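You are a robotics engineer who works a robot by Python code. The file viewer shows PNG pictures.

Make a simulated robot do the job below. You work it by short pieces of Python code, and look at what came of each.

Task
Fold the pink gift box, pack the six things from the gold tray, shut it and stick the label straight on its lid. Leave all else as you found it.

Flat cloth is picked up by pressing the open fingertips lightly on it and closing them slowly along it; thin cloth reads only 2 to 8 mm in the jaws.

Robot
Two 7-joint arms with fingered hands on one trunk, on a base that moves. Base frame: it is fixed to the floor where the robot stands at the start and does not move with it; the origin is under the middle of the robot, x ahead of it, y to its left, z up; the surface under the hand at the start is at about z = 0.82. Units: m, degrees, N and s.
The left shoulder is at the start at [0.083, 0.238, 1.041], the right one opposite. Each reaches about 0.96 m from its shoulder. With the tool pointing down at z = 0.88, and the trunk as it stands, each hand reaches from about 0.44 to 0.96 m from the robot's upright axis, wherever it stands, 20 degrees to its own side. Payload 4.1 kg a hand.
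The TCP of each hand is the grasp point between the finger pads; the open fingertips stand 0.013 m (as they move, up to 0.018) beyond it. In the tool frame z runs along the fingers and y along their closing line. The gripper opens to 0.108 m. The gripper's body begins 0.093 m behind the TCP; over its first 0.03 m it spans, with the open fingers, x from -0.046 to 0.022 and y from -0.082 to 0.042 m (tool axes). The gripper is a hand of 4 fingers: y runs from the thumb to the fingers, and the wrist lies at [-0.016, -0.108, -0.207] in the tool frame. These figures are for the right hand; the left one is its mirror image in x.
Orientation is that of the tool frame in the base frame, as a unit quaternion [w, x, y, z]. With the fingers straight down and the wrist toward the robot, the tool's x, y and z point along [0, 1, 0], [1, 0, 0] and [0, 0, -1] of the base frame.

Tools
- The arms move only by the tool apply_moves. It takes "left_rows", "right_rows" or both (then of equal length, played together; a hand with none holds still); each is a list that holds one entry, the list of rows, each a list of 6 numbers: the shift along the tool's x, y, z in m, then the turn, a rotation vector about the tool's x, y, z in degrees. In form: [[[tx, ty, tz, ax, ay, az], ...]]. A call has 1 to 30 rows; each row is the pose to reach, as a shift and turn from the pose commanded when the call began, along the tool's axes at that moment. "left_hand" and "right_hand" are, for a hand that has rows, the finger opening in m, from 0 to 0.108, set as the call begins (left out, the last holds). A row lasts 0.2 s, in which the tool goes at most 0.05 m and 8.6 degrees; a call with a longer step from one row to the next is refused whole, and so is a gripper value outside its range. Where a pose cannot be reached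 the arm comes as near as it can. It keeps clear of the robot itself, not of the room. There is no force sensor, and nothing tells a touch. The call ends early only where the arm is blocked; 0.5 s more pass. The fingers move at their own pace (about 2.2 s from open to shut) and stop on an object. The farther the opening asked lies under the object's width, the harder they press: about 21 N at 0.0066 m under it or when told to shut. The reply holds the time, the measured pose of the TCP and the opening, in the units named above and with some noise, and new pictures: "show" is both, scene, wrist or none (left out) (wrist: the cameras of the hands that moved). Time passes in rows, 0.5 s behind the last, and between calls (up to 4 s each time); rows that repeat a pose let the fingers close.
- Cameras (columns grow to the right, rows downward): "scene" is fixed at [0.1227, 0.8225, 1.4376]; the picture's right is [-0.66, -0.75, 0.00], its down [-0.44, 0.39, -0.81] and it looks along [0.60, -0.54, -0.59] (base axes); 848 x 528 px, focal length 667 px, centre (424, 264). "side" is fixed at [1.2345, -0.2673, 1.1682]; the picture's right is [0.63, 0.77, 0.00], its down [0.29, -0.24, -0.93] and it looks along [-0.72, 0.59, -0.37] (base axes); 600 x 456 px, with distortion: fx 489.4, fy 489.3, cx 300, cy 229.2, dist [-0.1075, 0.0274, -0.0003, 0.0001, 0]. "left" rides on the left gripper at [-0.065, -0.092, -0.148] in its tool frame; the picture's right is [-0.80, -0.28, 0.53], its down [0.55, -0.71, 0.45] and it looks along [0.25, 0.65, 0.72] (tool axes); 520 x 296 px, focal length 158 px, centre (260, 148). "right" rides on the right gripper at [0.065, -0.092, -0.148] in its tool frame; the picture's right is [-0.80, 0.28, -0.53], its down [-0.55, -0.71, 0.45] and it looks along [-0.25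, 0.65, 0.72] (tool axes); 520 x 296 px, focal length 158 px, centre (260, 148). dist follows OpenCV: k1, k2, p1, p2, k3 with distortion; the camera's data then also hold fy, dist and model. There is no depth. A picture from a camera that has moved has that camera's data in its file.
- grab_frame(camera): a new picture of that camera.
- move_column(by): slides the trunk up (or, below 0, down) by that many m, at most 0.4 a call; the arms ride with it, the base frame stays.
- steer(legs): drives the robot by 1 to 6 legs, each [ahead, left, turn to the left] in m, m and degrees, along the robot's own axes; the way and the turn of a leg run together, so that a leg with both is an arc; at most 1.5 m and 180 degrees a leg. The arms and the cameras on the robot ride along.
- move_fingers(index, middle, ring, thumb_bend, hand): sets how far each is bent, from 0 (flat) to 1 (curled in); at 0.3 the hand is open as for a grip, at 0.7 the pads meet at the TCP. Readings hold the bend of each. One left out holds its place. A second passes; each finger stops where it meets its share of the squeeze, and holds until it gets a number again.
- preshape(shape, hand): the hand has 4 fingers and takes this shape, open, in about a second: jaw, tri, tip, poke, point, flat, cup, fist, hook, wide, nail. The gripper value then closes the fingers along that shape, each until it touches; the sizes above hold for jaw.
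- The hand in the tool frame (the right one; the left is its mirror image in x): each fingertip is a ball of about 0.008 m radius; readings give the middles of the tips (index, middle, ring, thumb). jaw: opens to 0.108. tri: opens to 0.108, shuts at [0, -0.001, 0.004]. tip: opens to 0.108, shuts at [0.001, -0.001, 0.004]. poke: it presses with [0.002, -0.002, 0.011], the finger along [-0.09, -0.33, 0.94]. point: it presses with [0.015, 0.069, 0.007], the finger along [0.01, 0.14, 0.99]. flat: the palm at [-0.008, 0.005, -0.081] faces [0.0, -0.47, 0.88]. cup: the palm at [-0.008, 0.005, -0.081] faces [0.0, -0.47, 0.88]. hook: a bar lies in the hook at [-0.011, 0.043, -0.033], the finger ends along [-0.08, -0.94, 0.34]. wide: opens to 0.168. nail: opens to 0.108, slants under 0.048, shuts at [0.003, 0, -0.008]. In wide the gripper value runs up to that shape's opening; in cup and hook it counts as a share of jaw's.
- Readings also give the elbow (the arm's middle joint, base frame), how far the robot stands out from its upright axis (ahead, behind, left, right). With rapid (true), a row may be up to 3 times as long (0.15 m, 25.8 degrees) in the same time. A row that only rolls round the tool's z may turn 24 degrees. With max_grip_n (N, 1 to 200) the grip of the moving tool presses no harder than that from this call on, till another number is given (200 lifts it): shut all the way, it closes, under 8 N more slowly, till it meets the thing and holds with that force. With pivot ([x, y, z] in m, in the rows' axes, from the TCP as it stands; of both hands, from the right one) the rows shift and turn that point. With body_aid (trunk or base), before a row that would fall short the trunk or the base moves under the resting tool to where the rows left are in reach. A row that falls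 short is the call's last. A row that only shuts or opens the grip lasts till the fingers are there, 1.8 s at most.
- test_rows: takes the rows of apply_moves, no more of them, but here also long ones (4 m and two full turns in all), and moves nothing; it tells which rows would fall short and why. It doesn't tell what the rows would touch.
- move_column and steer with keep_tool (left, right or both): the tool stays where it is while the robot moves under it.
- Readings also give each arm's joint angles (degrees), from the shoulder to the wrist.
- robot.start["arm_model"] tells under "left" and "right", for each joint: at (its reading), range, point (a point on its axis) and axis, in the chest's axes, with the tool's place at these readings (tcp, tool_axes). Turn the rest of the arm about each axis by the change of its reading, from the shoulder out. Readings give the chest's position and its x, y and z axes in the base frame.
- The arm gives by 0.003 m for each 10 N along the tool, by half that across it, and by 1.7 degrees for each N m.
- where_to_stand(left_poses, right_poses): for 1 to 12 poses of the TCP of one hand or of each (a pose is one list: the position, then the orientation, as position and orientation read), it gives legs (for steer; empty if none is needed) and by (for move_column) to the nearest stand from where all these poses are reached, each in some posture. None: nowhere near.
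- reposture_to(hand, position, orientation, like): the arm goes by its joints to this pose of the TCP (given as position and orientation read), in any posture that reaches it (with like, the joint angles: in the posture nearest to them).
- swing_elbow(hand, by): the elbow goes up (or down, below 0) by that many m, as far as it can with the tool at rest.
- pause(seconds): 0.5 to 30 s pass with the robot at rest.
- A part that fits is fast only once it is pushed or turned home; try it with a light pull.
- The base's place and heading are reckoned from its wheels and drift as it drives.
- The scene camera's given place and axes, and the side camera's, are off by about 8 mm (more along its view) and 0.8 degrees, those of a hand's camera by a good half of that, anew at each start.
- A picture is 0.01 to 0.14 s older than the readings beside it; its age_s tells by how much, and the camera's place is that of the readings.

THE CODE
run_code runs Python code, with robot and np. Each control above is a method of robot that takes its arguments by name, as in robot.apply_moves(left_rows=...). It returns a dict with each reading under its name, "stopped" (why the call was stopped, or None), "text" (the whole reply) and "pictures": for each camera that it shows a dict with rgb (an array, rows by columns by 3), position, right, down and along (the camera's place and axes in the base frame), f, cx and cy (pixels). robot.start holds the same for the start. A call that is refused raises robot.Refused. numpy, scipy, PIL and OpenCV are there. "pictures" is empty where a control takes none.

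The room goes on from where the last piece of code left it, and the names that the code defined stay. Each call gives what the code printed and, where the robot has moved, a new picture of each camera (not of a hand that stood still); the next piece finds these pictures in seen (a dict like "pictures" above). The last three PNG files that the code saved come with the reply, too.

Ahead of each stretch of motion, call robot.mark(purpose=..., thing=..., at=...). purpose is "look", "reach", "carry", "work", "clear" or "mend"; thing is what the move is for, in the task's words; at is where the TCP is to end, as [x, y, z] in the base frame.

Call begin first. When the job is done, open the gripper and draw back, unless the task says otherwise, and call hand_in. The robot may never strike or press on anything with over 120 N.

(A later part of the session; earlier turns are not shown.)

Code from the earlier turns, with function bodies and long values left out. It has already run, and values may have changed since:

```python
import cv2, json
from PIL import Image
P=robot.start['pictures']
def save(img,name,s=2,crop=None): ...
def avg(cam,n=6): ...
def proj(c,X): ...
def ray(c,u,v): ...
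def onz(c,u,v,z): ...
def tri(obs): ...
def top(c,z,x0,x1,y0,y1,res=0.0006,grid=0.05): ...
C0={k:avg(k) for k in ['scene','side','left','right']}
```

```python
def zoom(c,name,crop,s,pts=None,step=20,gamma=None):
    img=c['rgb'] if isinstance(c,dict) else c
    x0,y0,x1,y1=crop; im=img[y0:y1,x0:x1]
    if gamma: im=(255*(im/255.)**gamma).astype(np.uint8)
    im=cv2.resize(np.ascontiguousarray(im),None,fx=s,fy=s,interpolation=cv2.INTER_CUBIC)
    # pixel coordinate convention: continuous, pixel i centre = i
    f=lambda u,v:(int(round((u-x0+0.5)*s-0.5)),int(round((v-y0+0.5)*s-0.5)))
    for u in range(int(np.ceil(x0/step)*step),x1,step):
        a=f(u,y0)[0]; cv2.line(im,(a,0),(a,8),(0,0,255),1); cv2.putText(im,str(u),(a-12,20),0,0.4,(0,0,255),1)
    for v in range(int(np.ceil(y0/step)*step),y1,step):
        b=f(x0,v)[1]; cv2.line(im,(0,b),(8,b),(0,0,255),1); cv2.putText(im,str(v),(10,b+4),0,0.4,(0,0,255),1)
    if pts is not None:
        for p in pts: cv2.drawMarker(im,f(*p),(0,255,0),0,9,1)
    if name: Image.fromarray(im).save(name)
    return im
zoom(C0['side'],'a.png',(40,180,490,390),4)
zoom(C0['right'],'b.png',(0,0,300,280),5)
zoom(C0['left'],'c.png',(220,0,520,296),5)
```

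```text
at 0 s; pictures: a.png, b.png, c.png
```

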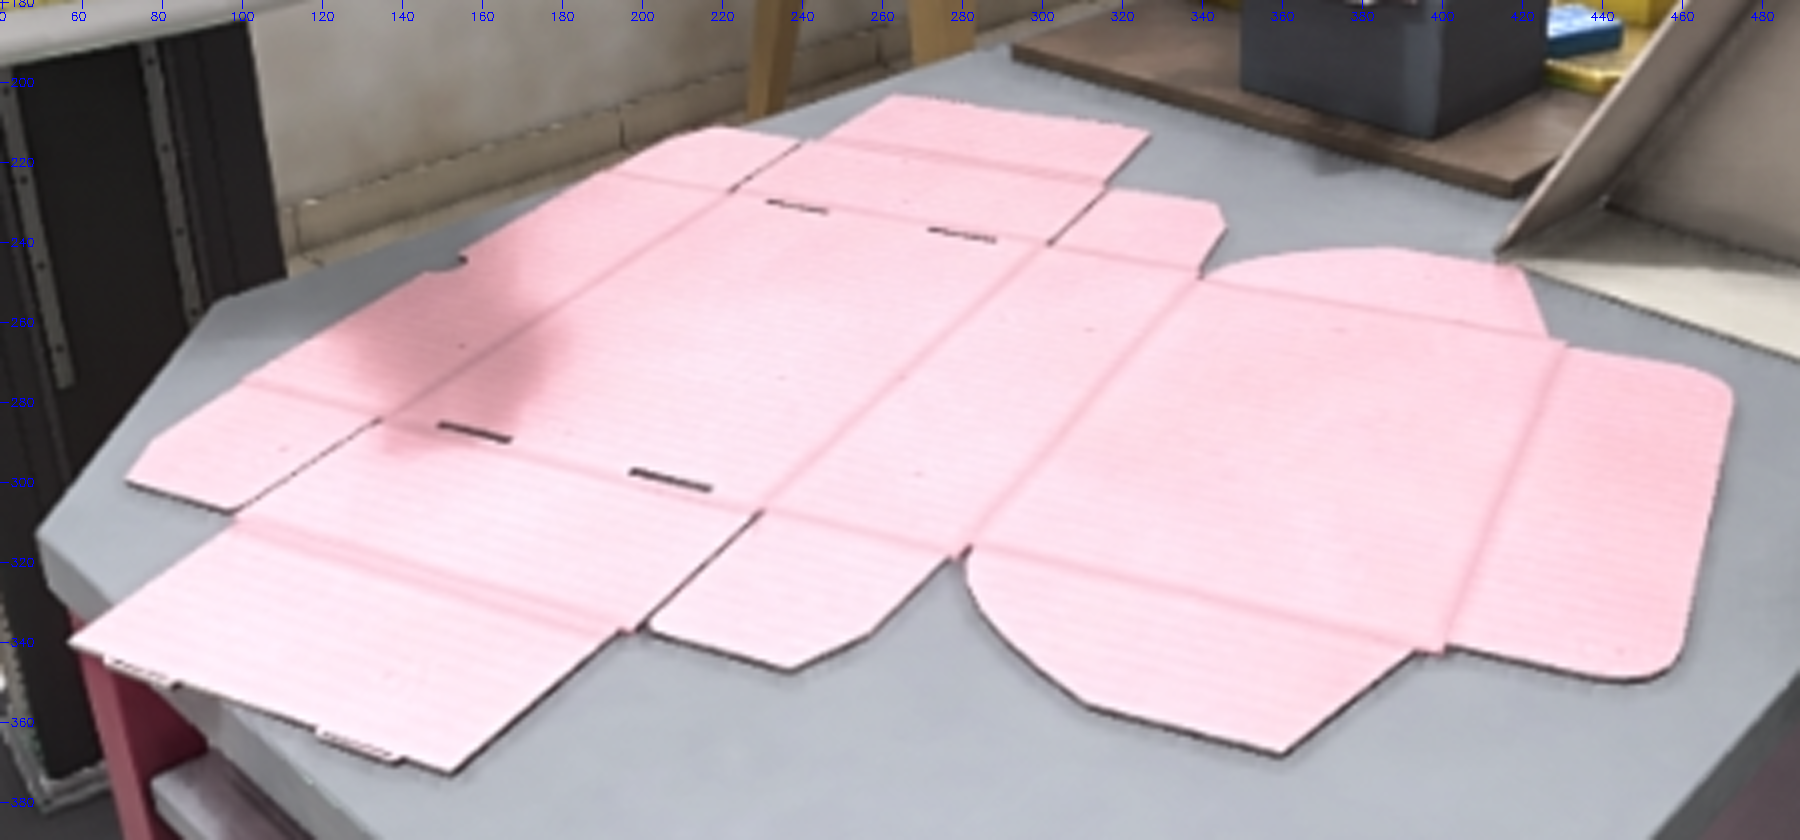

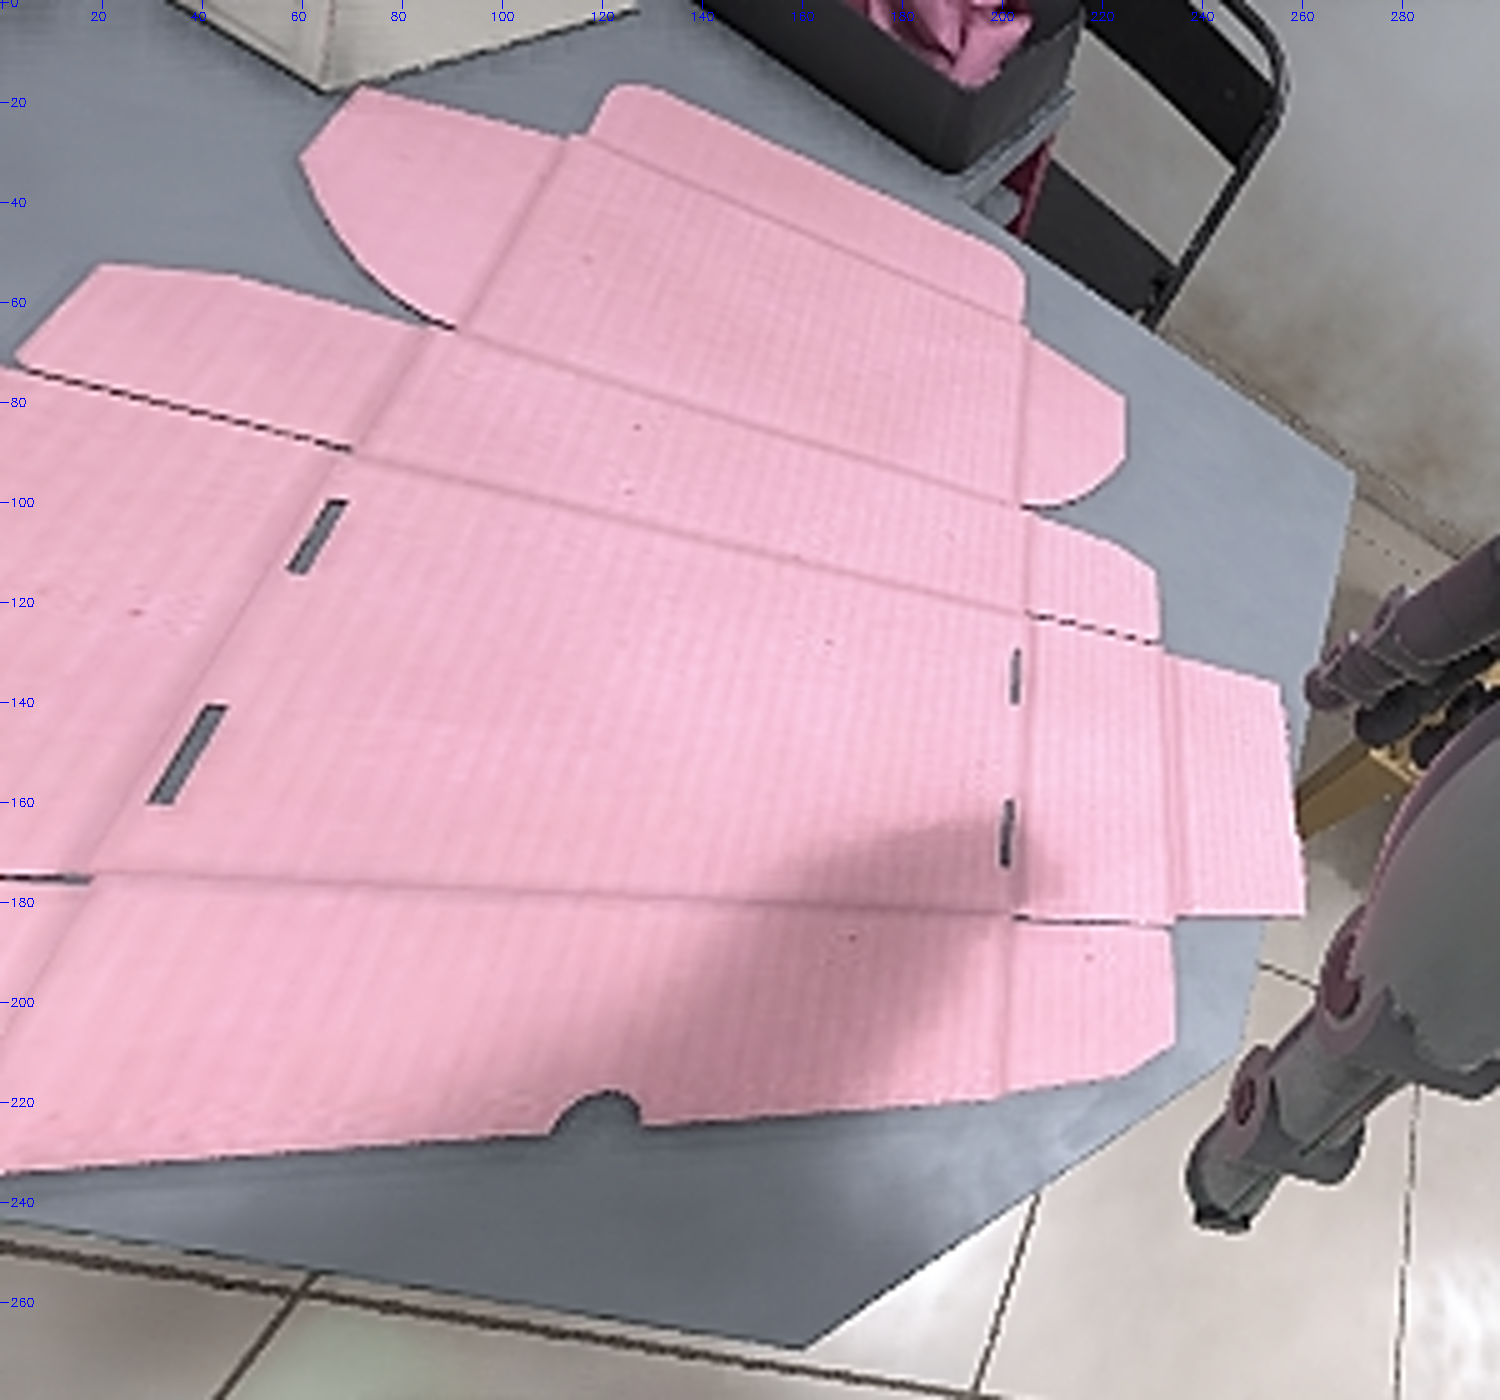

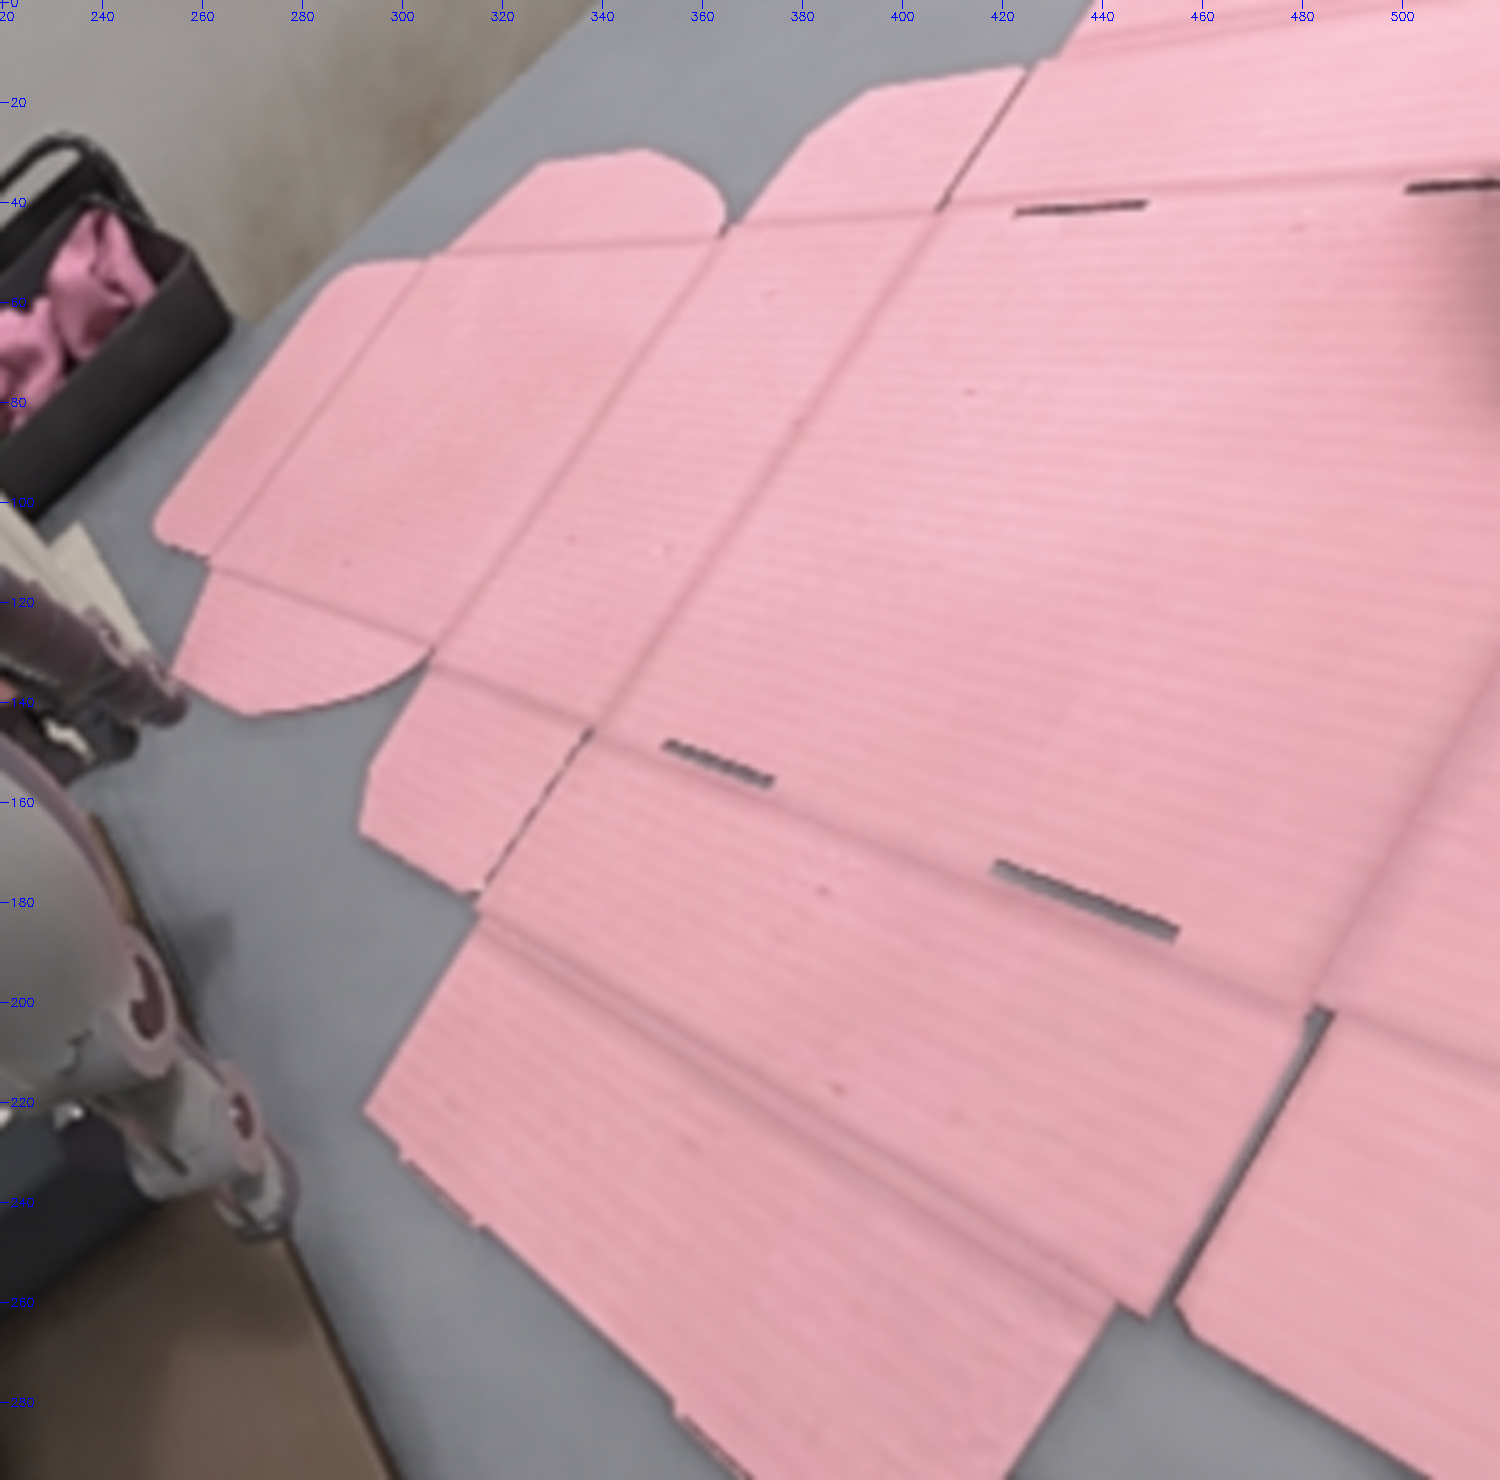

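```python
from scipy.spatial.transform import Rotation as Rot
def qR(q): return Rot.from_quat([q[1],q[2],q[3],q[0]]).as_matrix()
def Rq(R):
    q=Rot.from_matrix(R).as_quat(); return [q[3],q[0],q[1],q[2]]
def tips(r,h):
    return np.array(r[h+'_position'])+np.array(r[h+'_fingertips'])@qR(r[h+'_orientation']).T
r0=robot.grab_frame(camera='scene'); print(r0['text'])
T=np.vstack([tips(robot.start,'left'),tips(robot.start,'right')])
print(T)
zoom(C0['scene'],'a.png',(330,130,740,400),4,proj(C0['scene'],T))
a=zoom(C0['scene'],None,(630,60,770,160),6,proj(C0['scene'],T),10)
b=zoom(C0['scene'],None,(400,220,540,320),6,proj(C0['scene'],T),10)
c=zoom(C0['side'],None,(20,100,160,200),6,proj(C0['side'],T),10)
d=zoom(C0['side'],None,(270,100,410,200),6,proj(C0['side'],T),10)
Image.fromarray(np.vstack([np.hstack([a,b]),np.hstack([c,d])])).save('b.png')
a=zoom(C0['left'],None,(200,90,320,270),6,proj(C0['left'],T[:4]),10)
b=zoom(C0['right'],None,(210,90,330,270),6,proj(C0['right'],T[4:]),10)
Image.fromarray(np.hstack([a,b])).save('c.png')
```

```text
taken
[[ 0.63448222  0.34320964  0.94162743]
 [ 0.63610891  0.36270649  0.94099759]
 [ 0.63574027  0.37981423  0.94607395]
 [ 0.51320676  0.35888358  0.94347683]
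 [ 0.6165     -0.0723      1.0176    ]
 [ 0.6174     -0.0902      1.0181    ]
 [ 0.6164     -0.1091      1.0217    ]
 [ 0.4945     -0.0872      1.0198    ]]
at 0 s; pictures: a.png, b.png, c.png
```

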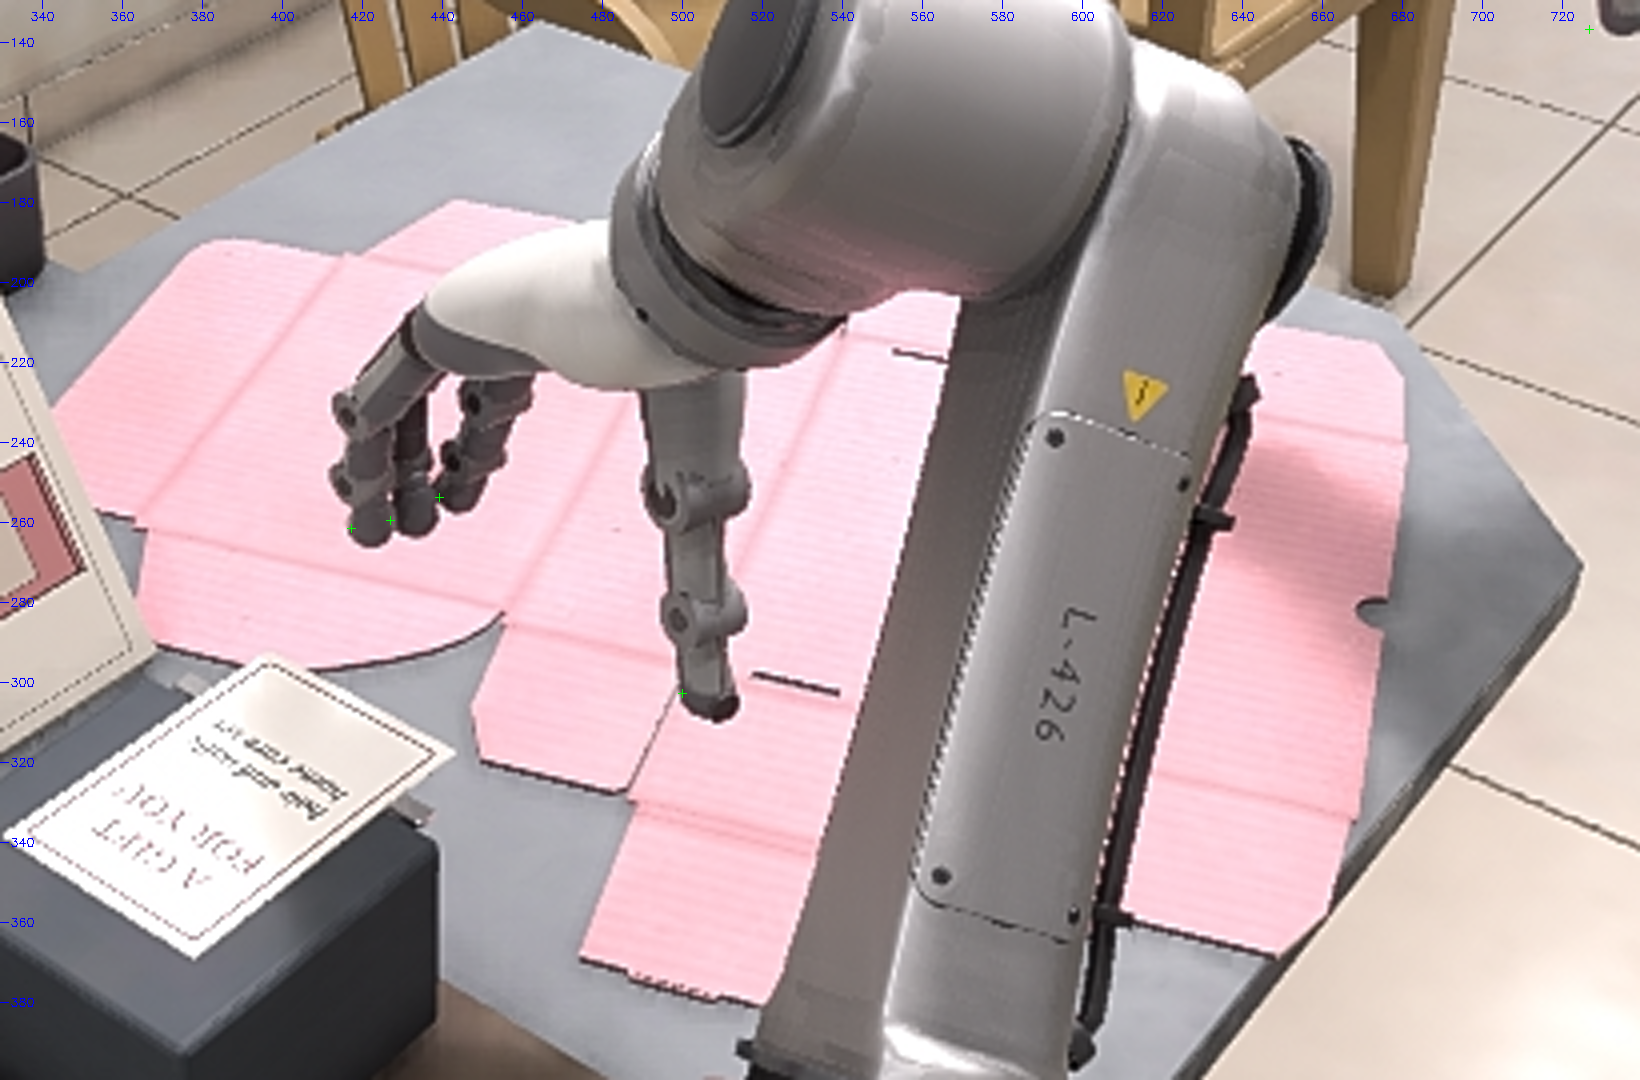

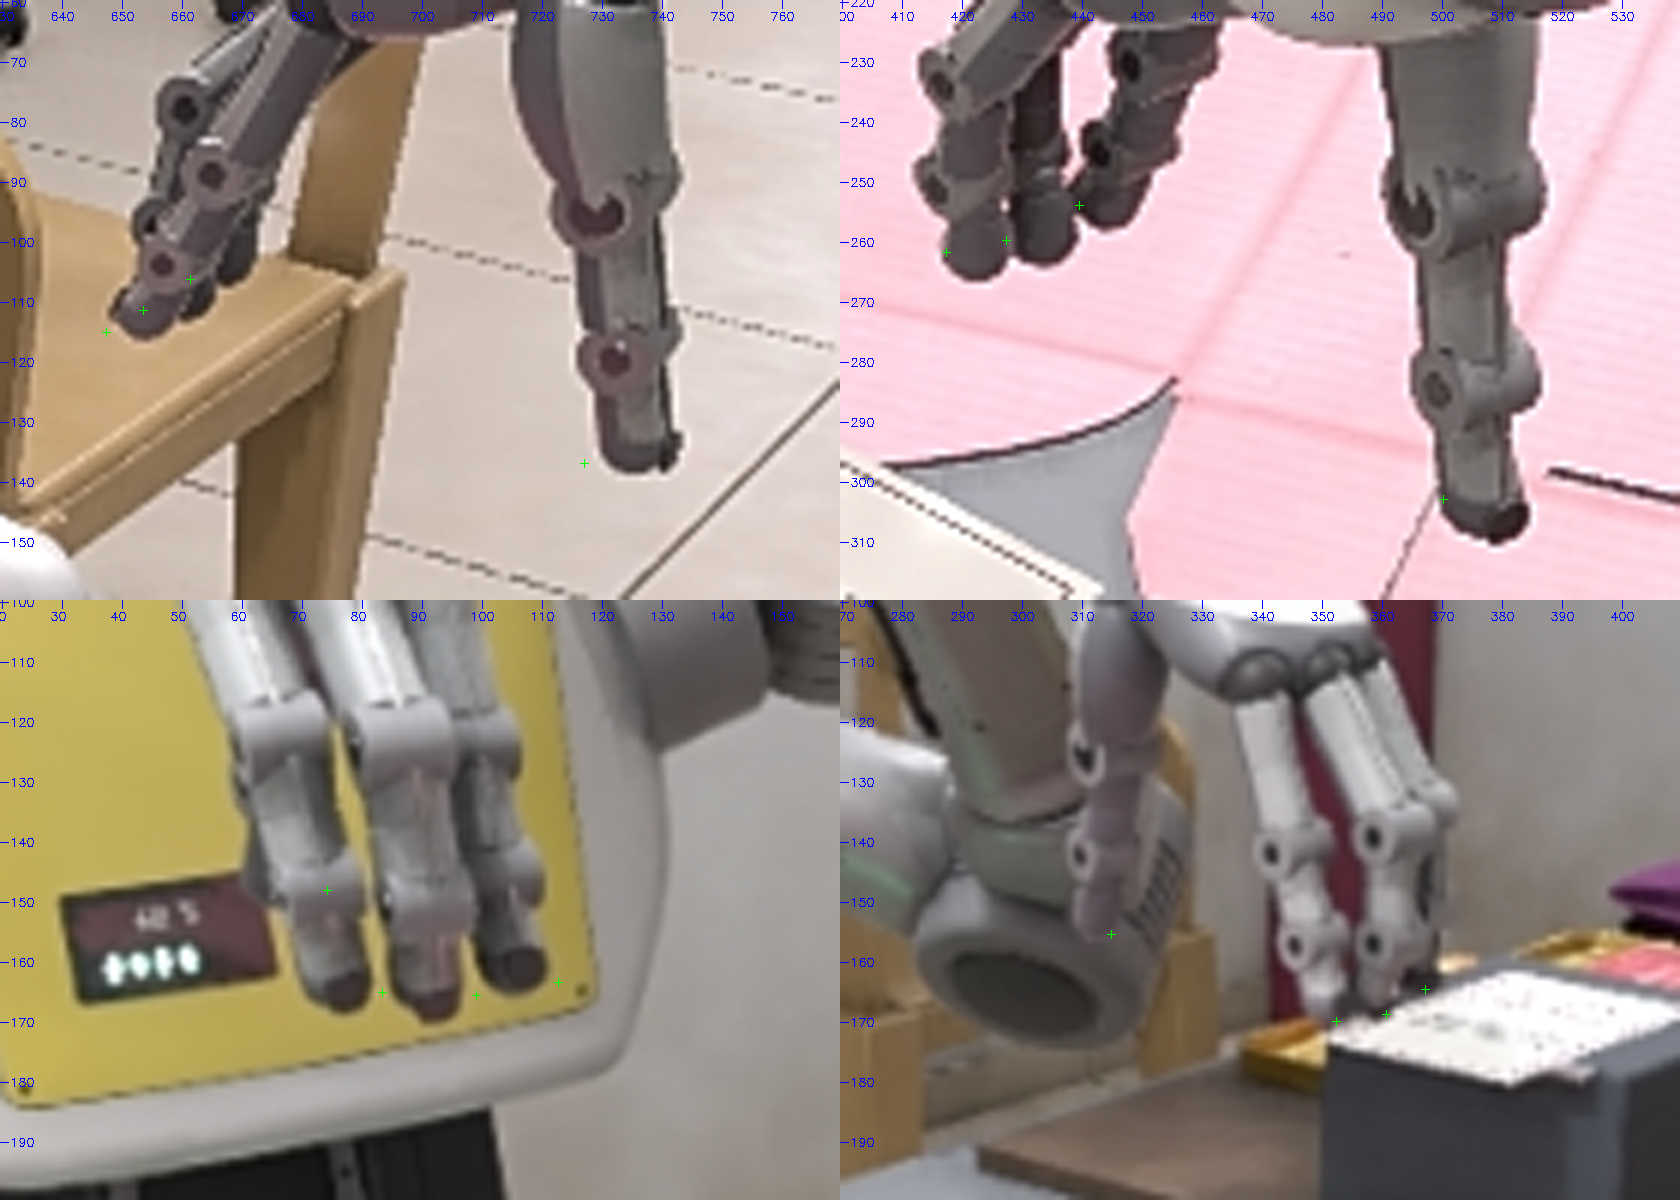

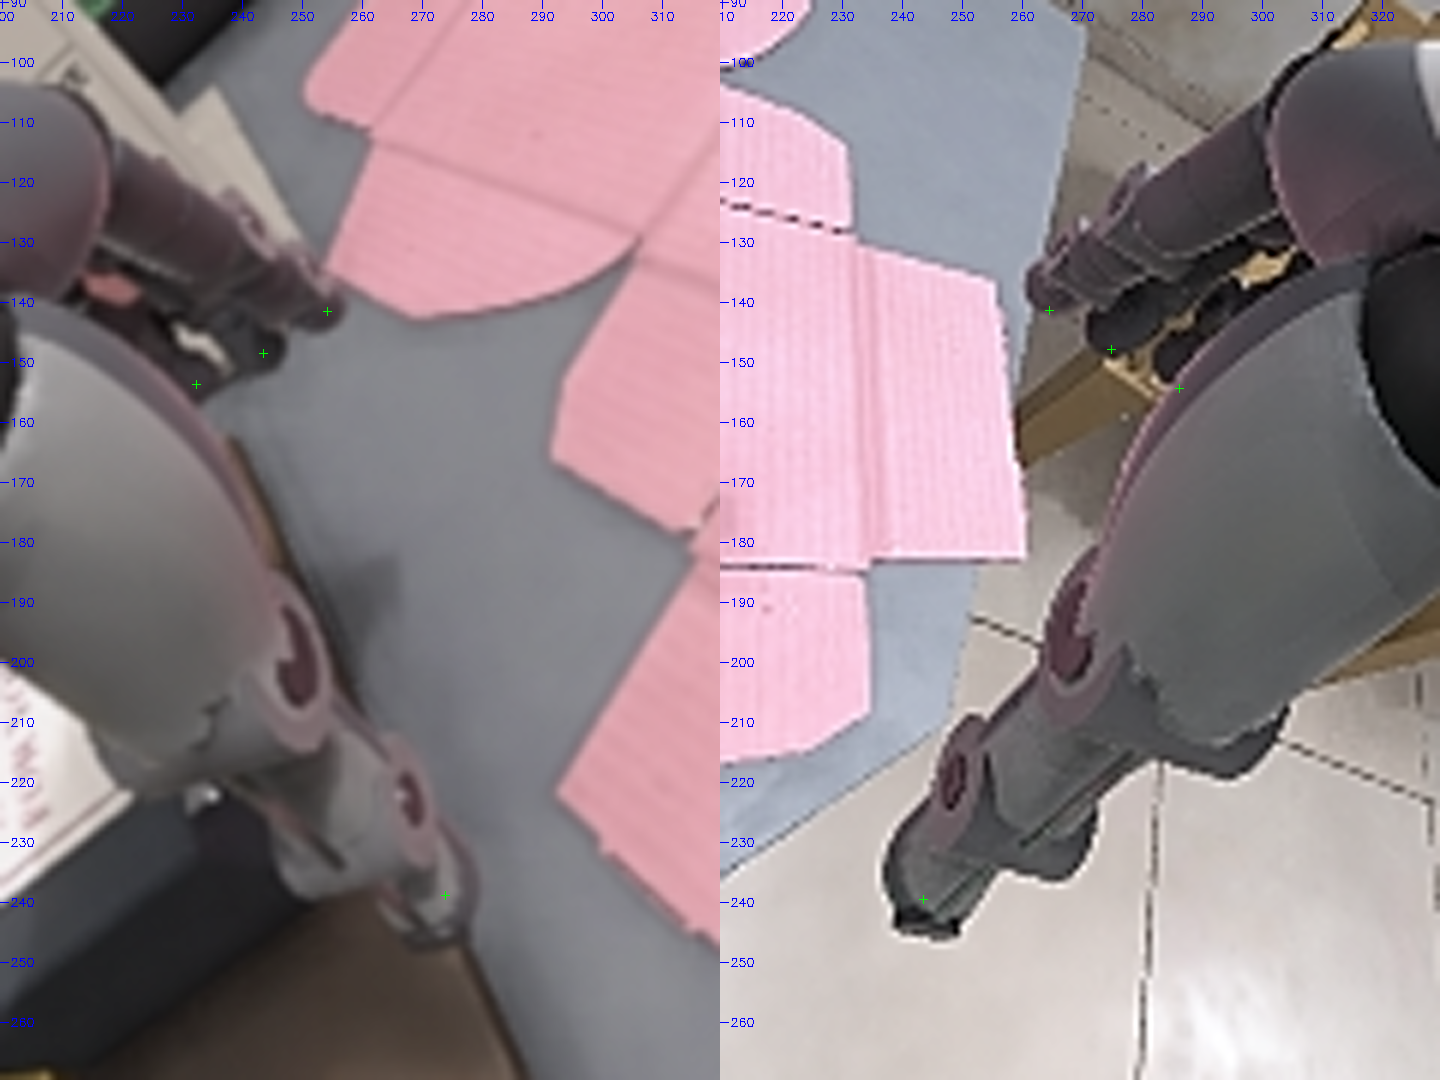

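```python
from scipy.optimize import least_squares
def uz(X,Y,x0,y0,s): return (x0+(X+0.5)/s-0.5, y0+(Y+0.5)/s-0.5)
O=[]
def add(cam,crop,s,d):
    for k,(X,Y) in d.items(): O.append((cam,k,uz(X,Y,crop[0],crop[1],s)))
add('side',(40,180),4,{'sFn-':(438,425),'sFf-':(511,440),'sBn-':(630,471),'sBf-':(711,489),'sFn+':(767,201),'sFf+':(828,210),'sBn+':(928,230),'sBf+':(996,240),
 'cF-':(380,420),'cB-':(762,512),'cF+':(729,191),'cB+':(1048,244),'iF-':(68,641),'iB-':(452,771),'iF+':(893,95),'iB+':(1150,131),
 'eBo-':(791,668),'eBi-':(868,632),'eBo+':(1216,203),'eBi+':(1226,228),'eFo-':(125,480),'eFi-':(152,441),'eFo+':(718,127),'df-':(1283,752),'dn-':(1090,706),'df+':(1520,266),'lid-':(1445,653),'lid+':(1567,342),'T1':(217,300),'T2':(36,538)})
add('right',(0,0),5,{'sBf+':(338,499),'sBn+':(297,573),'sFf+':(216,705),'sFn+':(159,804),'sBf-':(1017,648),'sBn-':(1015,703),'sFf-':(1010,799),'sFn-':(1005,866),
 'cB+':(352,450),'cF+':(92,879),'cB-':(1028,613),'cF-':(1013,917),'iB-':(1279,686),'iF-':(1305,915),'eBo+':(100,265),'eBi+':(238,275),'eBo-':(1156,568),'eBi-':(1120,543),'eFo-':(1174,1044),'eFi-':(1125,1075),
 'df+':(362,87),'dn+':(300,157),'df-':(1125,397),'dn-':(1125,457),'T1':(805,1349),'T2':(1243,1050),'T3':(1354,474),'n+':(551,1134),'n-':(641,1126)})
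add('left',(220,0),5,{'sBf+':(665,743),'sBn+':(773,782),'sFf+':(994,866),'sFn+':(1177,934),'sBf-':(1015,212),'sBn-':(1147,204),'sFf-':(1407,189),'cB+':(590,730),'cF+':(1323,1008),'cB-':(939,210),'iB+':(363,1110),
 'eBo+':(359,832),'eBi+':(370,768),'eBo-':(866,89),'eBi-':(808,133),'dn+':(247,715),'df-':(540,162),'dn-':(648,149)})
add('scene',(330,130),4,{'sBf+':(752,674),'sBn+':(839,693),'sBf-':(893,351),'iB+':(580,957),'eBo+':(480,759),'eBi+':(472,708),'eFo+':(1277,954),'eFi+':(1326,912),'eFo-':(1375,342),'eFi-':(1404,378),'df-':(457,199),'n+':(1383,628),'n-':(1388,598),'T1':(1583,566),'T2':(1388,311),'T3':(537,23)})
add('scene',(630,60),6,{4:(145,310),7:(631,443)})
add('scene',(400,220),6,{2:(135,249),1:(206,234),0:(270,198),3:(638,500)})
add('side',(20,100),6,{6:(335,378),5:(424,387),4:(510,360)})
add('side',(270,100),6,{3:(257,318),0:(482,395)})
add('left',(200,90),6,{0:(322,308),1:(262,348),3:(440,890)})
add('right',(210,90),6,{4:(330,288),5:(390,330),7:(202,875)})
cams=['scene','side','left','right']
def adj(c,p):
    c=dict(c); B=np.stack([c['right'],c['down'],c['along']],1)
    U,_,Vt=np.linalg.svd(B); B=U@Vt
    c['position']=c['position']+B@p[:3]; B=B@Rot.from_rotvec(p[3:]).as_matrix()
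    c['right'],c['down'],c['along']=B.T; return c
names=sorted({k[:-1] for _,k,_ in O if isinstance(k,str) and k[0]!='T'})
def Rz(d):
    t=np.radians(d); return np.array([[np.cos(t),-np.sin(t),0],[np.sin(t),np.cos(t),0],[0,0,1]])
ini={}
for cam,k,uv in O:
    if isinstance(k,str):
        X=onz(C0[cam],*uv,0.822)
        if k[0]=='T': ini[k]=X[:2]
        else:
            q=Rz(27).T@(X-[0.605,0.1,0]); ini[k[:-1]]=[q[0],abs(q[1])]
x0=np.r_[np.zeros(24),0.605,0.1,0.822,27,np.concatenate([ini[n] for n in names]),ini['T1'],ini['T2'],ini['T3']]
def unpack(x):
    cc={c:adj(C0[c],x[6*i:6*i+6]) for i,c in enumerate(cams)}
    L={n:x[28+2*i:30+2*i] for i,n in enumerate(names)}
    return cc,L
def res(x):
    cc,L=unpack(x); r=[]
    for cam,k,uv in O:
        w=1/0.4
        if not isinstance(k,str): X=T[k]; w=1/(0.9 if cam in('scene','side') else 1.5)
        elif k[0]=='T': i=int(k[1])-1; X=np.r_[x[len(x)-6+2*i:len(x)-4+2*i],x[26]-0.003]; w=1/1.0
        else:
            a,b=L[k[:-1]]; X=x[24:27]+Rz(x[27])@[a,b*(1 if k[-1]=='+' else -1),0]
        r+=list((proj(cc[cam],X)-uv)*w)
    for i,c in enumerate(cams):
        sp,sr=(0.006,np.radians(0.6)) if i<2 else (0.003,np.radians(0.35))
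        r+=list(x[6*i:6*i+3]/(sp*np.array([1,1,1.7])))+list(x[6*i+3:6*i+6]/sr)
    r.append((L['cF'][0]+L['cB'][0])*1e4)
    return np.array(r)
s=least_squares(res,x0,loss='soft_l1',x_scale='jac'); x=s.x
CC,L=unpack(x); CAL={c:x[6*i:6*i+6].copy() for i,c in enumerate(cams)}
np.set_printoptions(precision=4,suppress=True,linewidth=150)
for c in cams: print(c,CAL[c][:3],np.degrees(CAL[c][3:]))
print(x[24:28]); print(L); print(x[-6:])
cov=np.linalg.inv(s.jac.T@s.jac); print(np.sqrt(np.diag(cov))[24:28])
rr=res(x)[:2*len(O)].reshape(-1,2); print([(o[0],o[1],np.round(e,1)) for o,e in zip(O,rr) if np.abs(e).max()>2]); print(np.sqrt((rr**2).mean()))
```

```text
scene [-0.0005 -0.0007  0.0075] [-0.0661 -0.4366  0.3322]
side [0.0033 0.0003 0.0133] [-0.2163  0.1117  0.1801]
left [ 0.0004  0.0003 -0.0029] [-0.2672  0.2475 -0.1743]
right [ 0.0003  0.0031 -0.0001] [-0.5309 -0.0678 -0.085 ]
[ 0.6064  0.0971  0.8234 27.4364]
{'cB': array([0.0809, 0.121 ]), 'cF': array([-0.0809,  0.1209]), 'df': array([0.2767, 0.1756]), 'dn': array([0.2199, 0.1759]), 'eBi': array([0.1462, 0.1698]), 'eBo': array([0.1339, 0.1948]), 'eFi': array([-0.1468,  0.1699]), 'eFo': array([-0.1339,  0.1946]), 'iB': array([0.0727, 0.2735]), 'iF': array([-0.0735,  0.2738]), 'lid': array([0.3074, 0.1124]), 'n': array([-0.1526,  0.0105]), 'sBf': array([0.0577, 0.1166]), 'sBn': array([0.0253, 0.1166]), 'sFf': array([-0.0259,  0.1168]), 'sFn': array([-0.0584,  0.1169])}
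[ 0.4404 -0.0615  0.5909 -0.1712  1.0479 -0.0959]
[0.0008 0.0006 0.0007 0.1333]
[('right', 'eBi+', array([-2.9,  0.4])), ('left', 'eBo-', array([ 2.1, -0.3])), ('left', 'dn+', array([-2.2, -0.2]))]
0.6785510477020933
at 0 s; pictures: none, as the robot has not moved
```

```python
BOX=np.array([0.6064,0.0971,0.8234,27.44])
def topb(c,box,a0,a1,b0,b1,h=0,res=0.0005,grid=0.02):
    xs=np.arange(a1,a0,-res); ys=np.arange(b1,b0,-res)
    X,Y=np.meshgrid(xs,ys,indexing='ij'); Pp=np.stack([X,Y,np.full_like(X,h)],-1)@Rz(box[3]).T+box[:3]
    uv=proj(c,Pp).astype(np.float32)
    im=cv2.remap(c['rgb'],uv[...,0],uv[...,1],cv2.INTER_CUBIC)
    im[((Pp-c['position'])@c['along'])<=0]=0
    if grid:
        for x in np.arange(np.ceil(a0/grid)*grid,a1,grid):
            r=int(round((a1-x)/res)); cv2.putText(im,'%d'%round(x*1000),(2,r+4),0,0.4,(0,0,255),1)
            for y in np.arange(np.ceil(b0/grid)*grid,b1,grid):
                q=int(round((b1-y)/res)); cv2.drawMarker(im,(q,r),(0,0,255),0,5,1)
        for y in np.arange(np.ceil(b0/grid)*grid,b1,grid):
            q=int(round((b1-y)/res)); cv2.putText(im,'%d'%round(y*1000),(q-15,12),0,0.35,(0,0,255),1)
    return im
Image.fromarray(topb(CC['side'],BOX,-0.22,0.42,-0.34,0.34)).save('a.png')
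Image.fromarray(topb(CC['left'],BOX,-0.22,0.42,-0.34,0.34)).save('b.png')
# board rectification
src=np.float32([uz(1145,122,0,90,4),uz(1450,810,0,90,4),uz(375,1490,0,90,4),uz(130,1072,0,90,4)])
dst=np.float32([[1500,20],[1500,900],[0,900],[0,460]])
H=cv2.getPerspectiveTransform(src,dst)
Image.fromarray(cv2.warpPerspective(C0['scene']['rgb'],H,(1550,950),flags=cv2.INTER_CUBIC)).save('c.png')
```

```text
at 0 s; pictures: a.png, b.png, c.png
```

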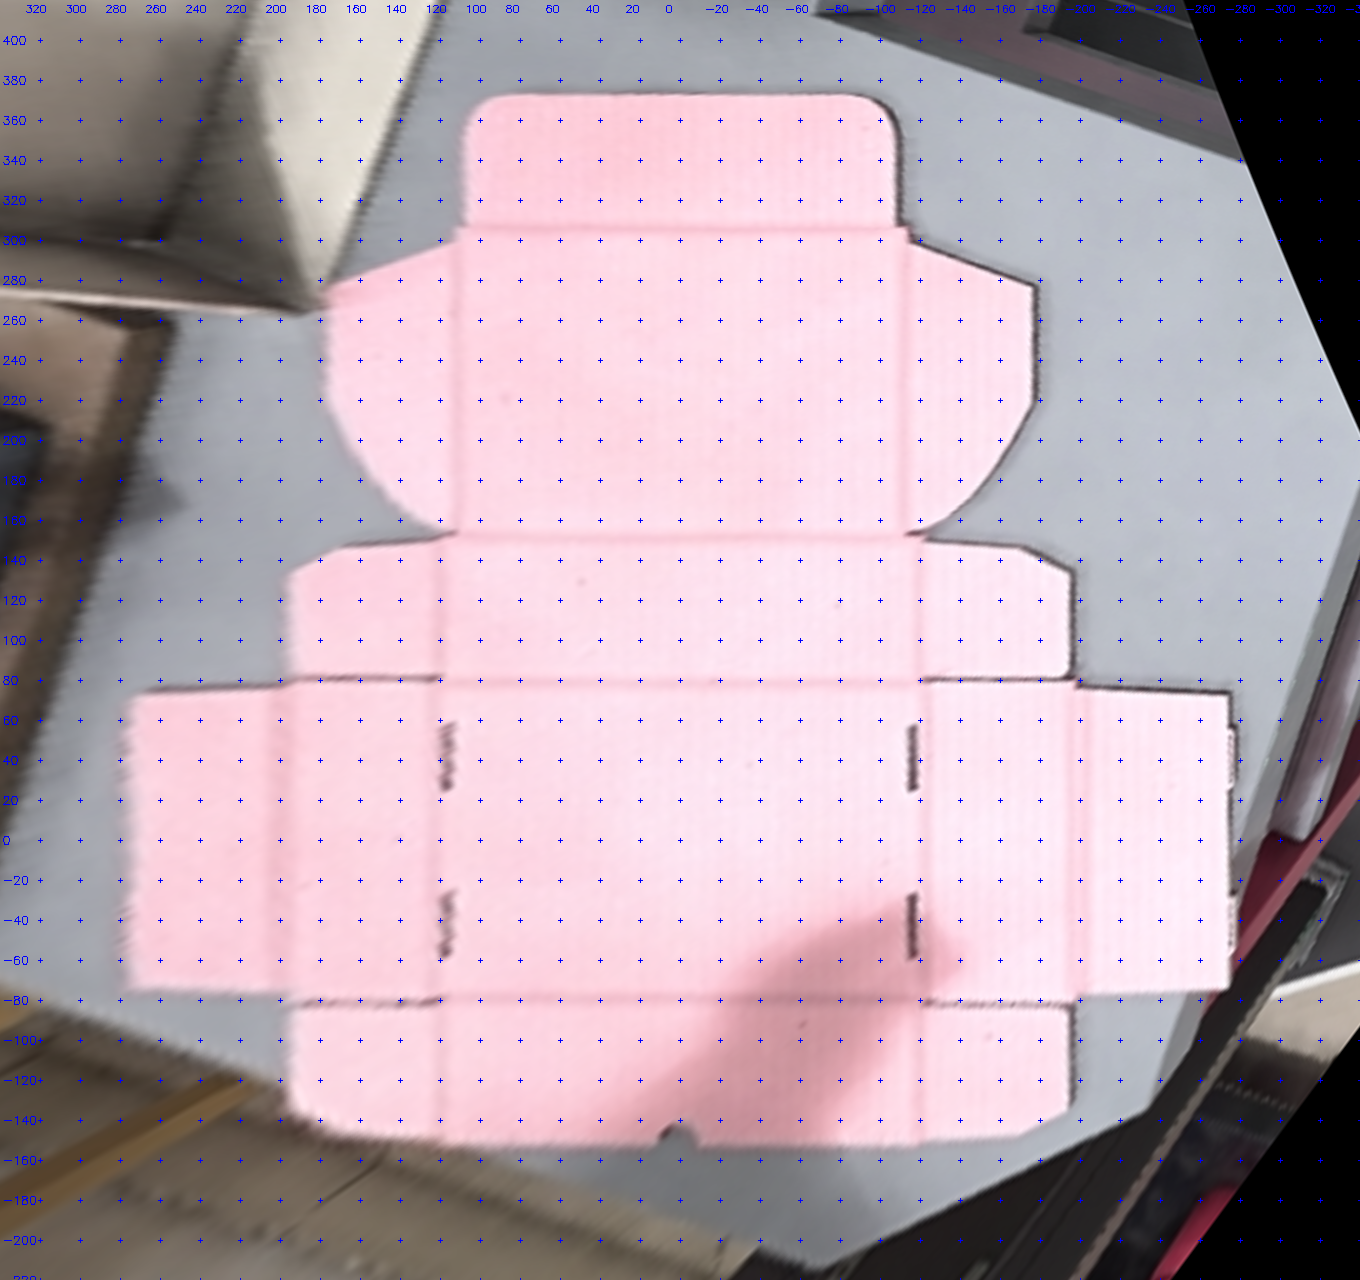

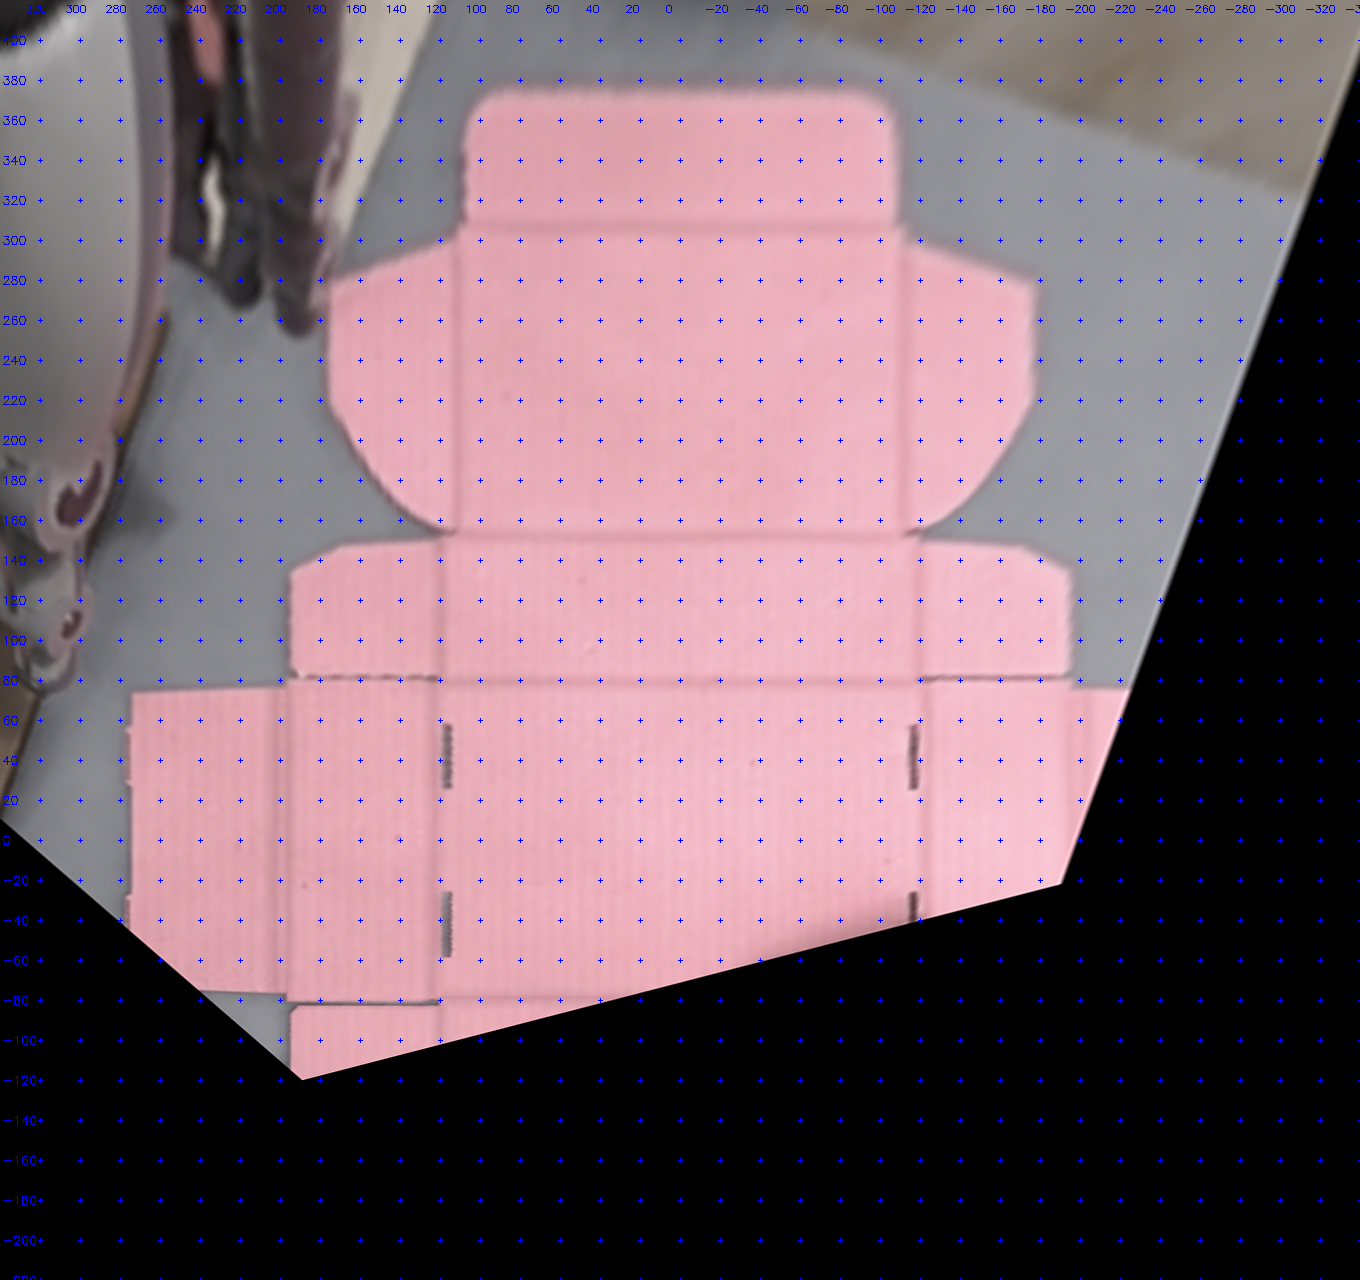

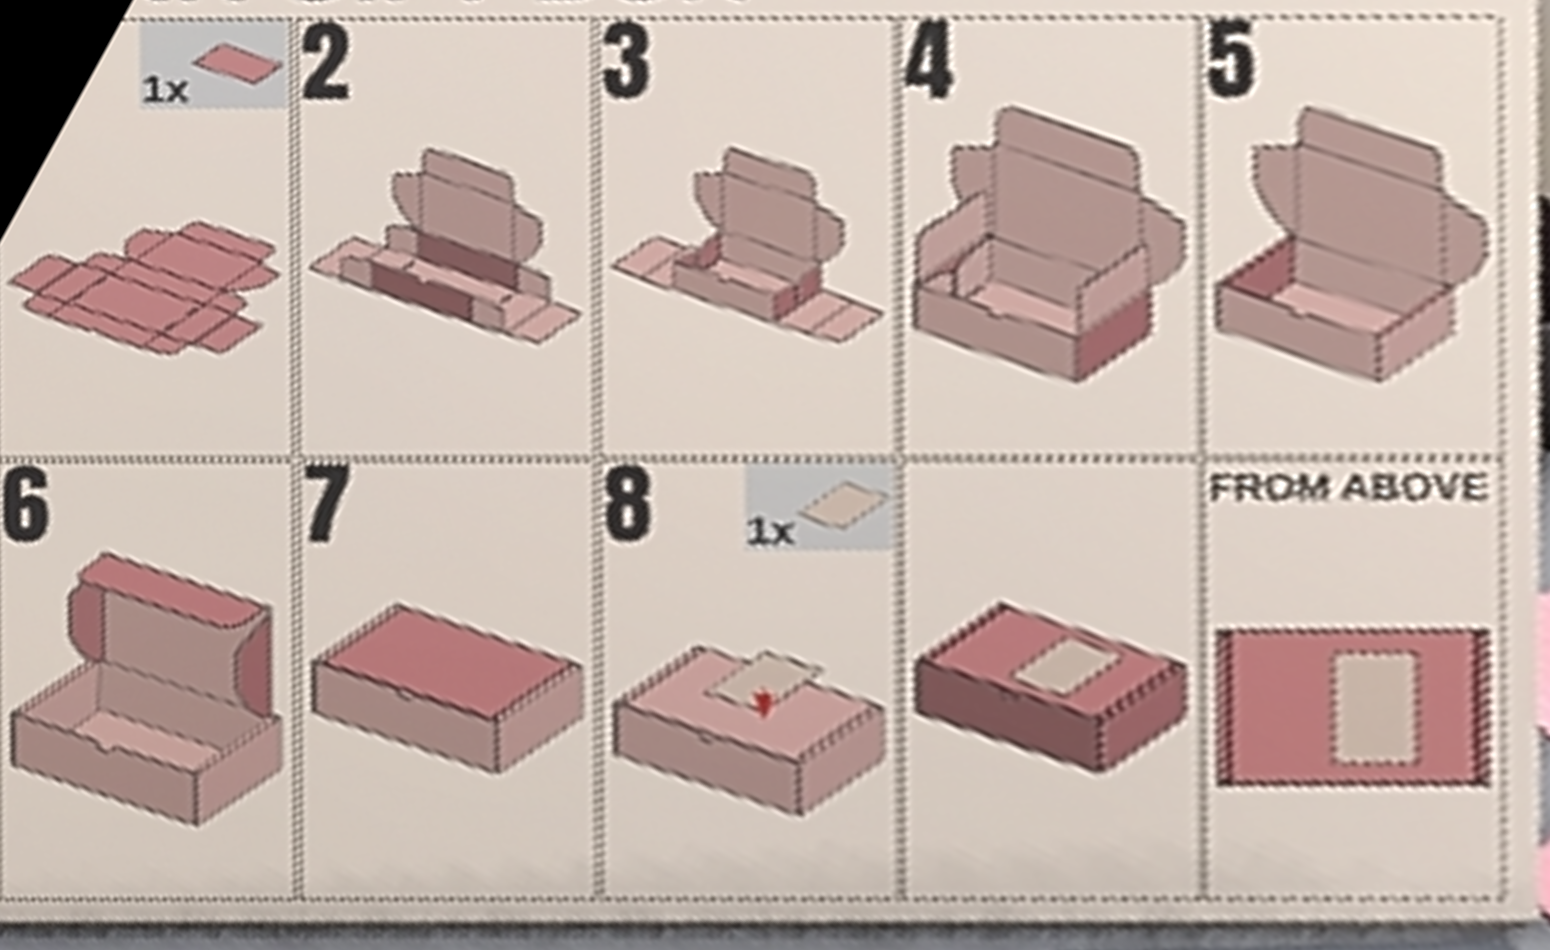

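```python
def ontool(c,u,v,r,h,xt):
    R=qR(r[h+'_orientation']); p=np.array(r[h+'_position'])
    o=R.T@(c['position']-p); d=R.T@ray(c,u,v); return o+d*(xt-o[0])/d[0]
S=robot.start
for n,(X,Y),xt in [('iPIP',(210,174),0.021),('iDIP',(162,264),0.019),('tMCP',(600,215),0.012),('tIP',(613,360),0.006)]:
    print(n,ontool(CC['scene'],*uz(X,Y,630,60,6),S,'right',xt))
for n,(X,Y),xt in [('iPIP',(1272-840,852-600),-0.021),('iDIP',(1296-840,944-600),-0.019),('tMCP',(1084-840,758-600),-0.012),('tIP',(1082-840,856-600),-0.006),('iMCP',(1255-840,678-600),-0.016)]:
    print(n,ontool(CC['side'],*uz(X,Y,270,100,6),S,'left',xt))
# side-on rectification of the right hand
def toolview(c,r,h,xt,res=0.0003):
    ys=np.arange(0.1,-0.2,-res); zs=np.arange(-0.26,0.03,res)
    Z,Y=np.meshgrid(zs,ys,indexing='ij'); Pp=np.stack([np.full_like(Z,xt),Y,Z],-1)@qR(r[h+'_orientation']).T+r[h+'_position']
    uv=proj(c,Pp).astype(np.float32); im=cv2.remap(c['rgb'],uv[...,0],uv[...,1],cv2.INTER_CUBIC)
    for z in np.arange(-0.26,0.03,0.02):
        rr=int((z+0.26)/res); cv2.putText(im,'%d'%round(z*1000),(2,rr+4),0,0.4,(0,0,255),1)
        for y in np.arange(0.1,-0.2,-0.02):
            q=int((0.1-y)/res); cv2.drawMarker(im,(q,rr),(0,0,255),0,5,1)
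            if z==-0.26: cv2.putText(im,'%d'%round(y*1000),(q-10,14),0,0.4,(0,0,255),1)
    return im
Image.fromarray(np.hstack([toolview(CC['scene'],S,'right',0.008),toolview(CC['side'],S,'left',-0.008)])).save('a.png')
zoom(C0['side'],'b.png',(290,110,520,260),7)
zoom(C0['left'],'c.png',(60,150,300,296),7)
```

```text
iPIP [ 0.021   0.0454 -0.0405]
iDIP [ 0.019   0.0541 -0.0142]
tMCP [ 0.012  -0.0464 -0.055 ]
tIP [ 0.006  -0.0559 -0.0209]
iPIP [-0.021   0.0493 -0.041 ]
iDIP [-0.019   0.0583 -0.0152]
tMCP [-0.012  -0.0452 -0.0541]
tIP [-0.006  -0.0528 -0.021 ]
iMCP [-0.016   0.0351 -0.0888]
at 0 s; pictures: b.png, c.png
```

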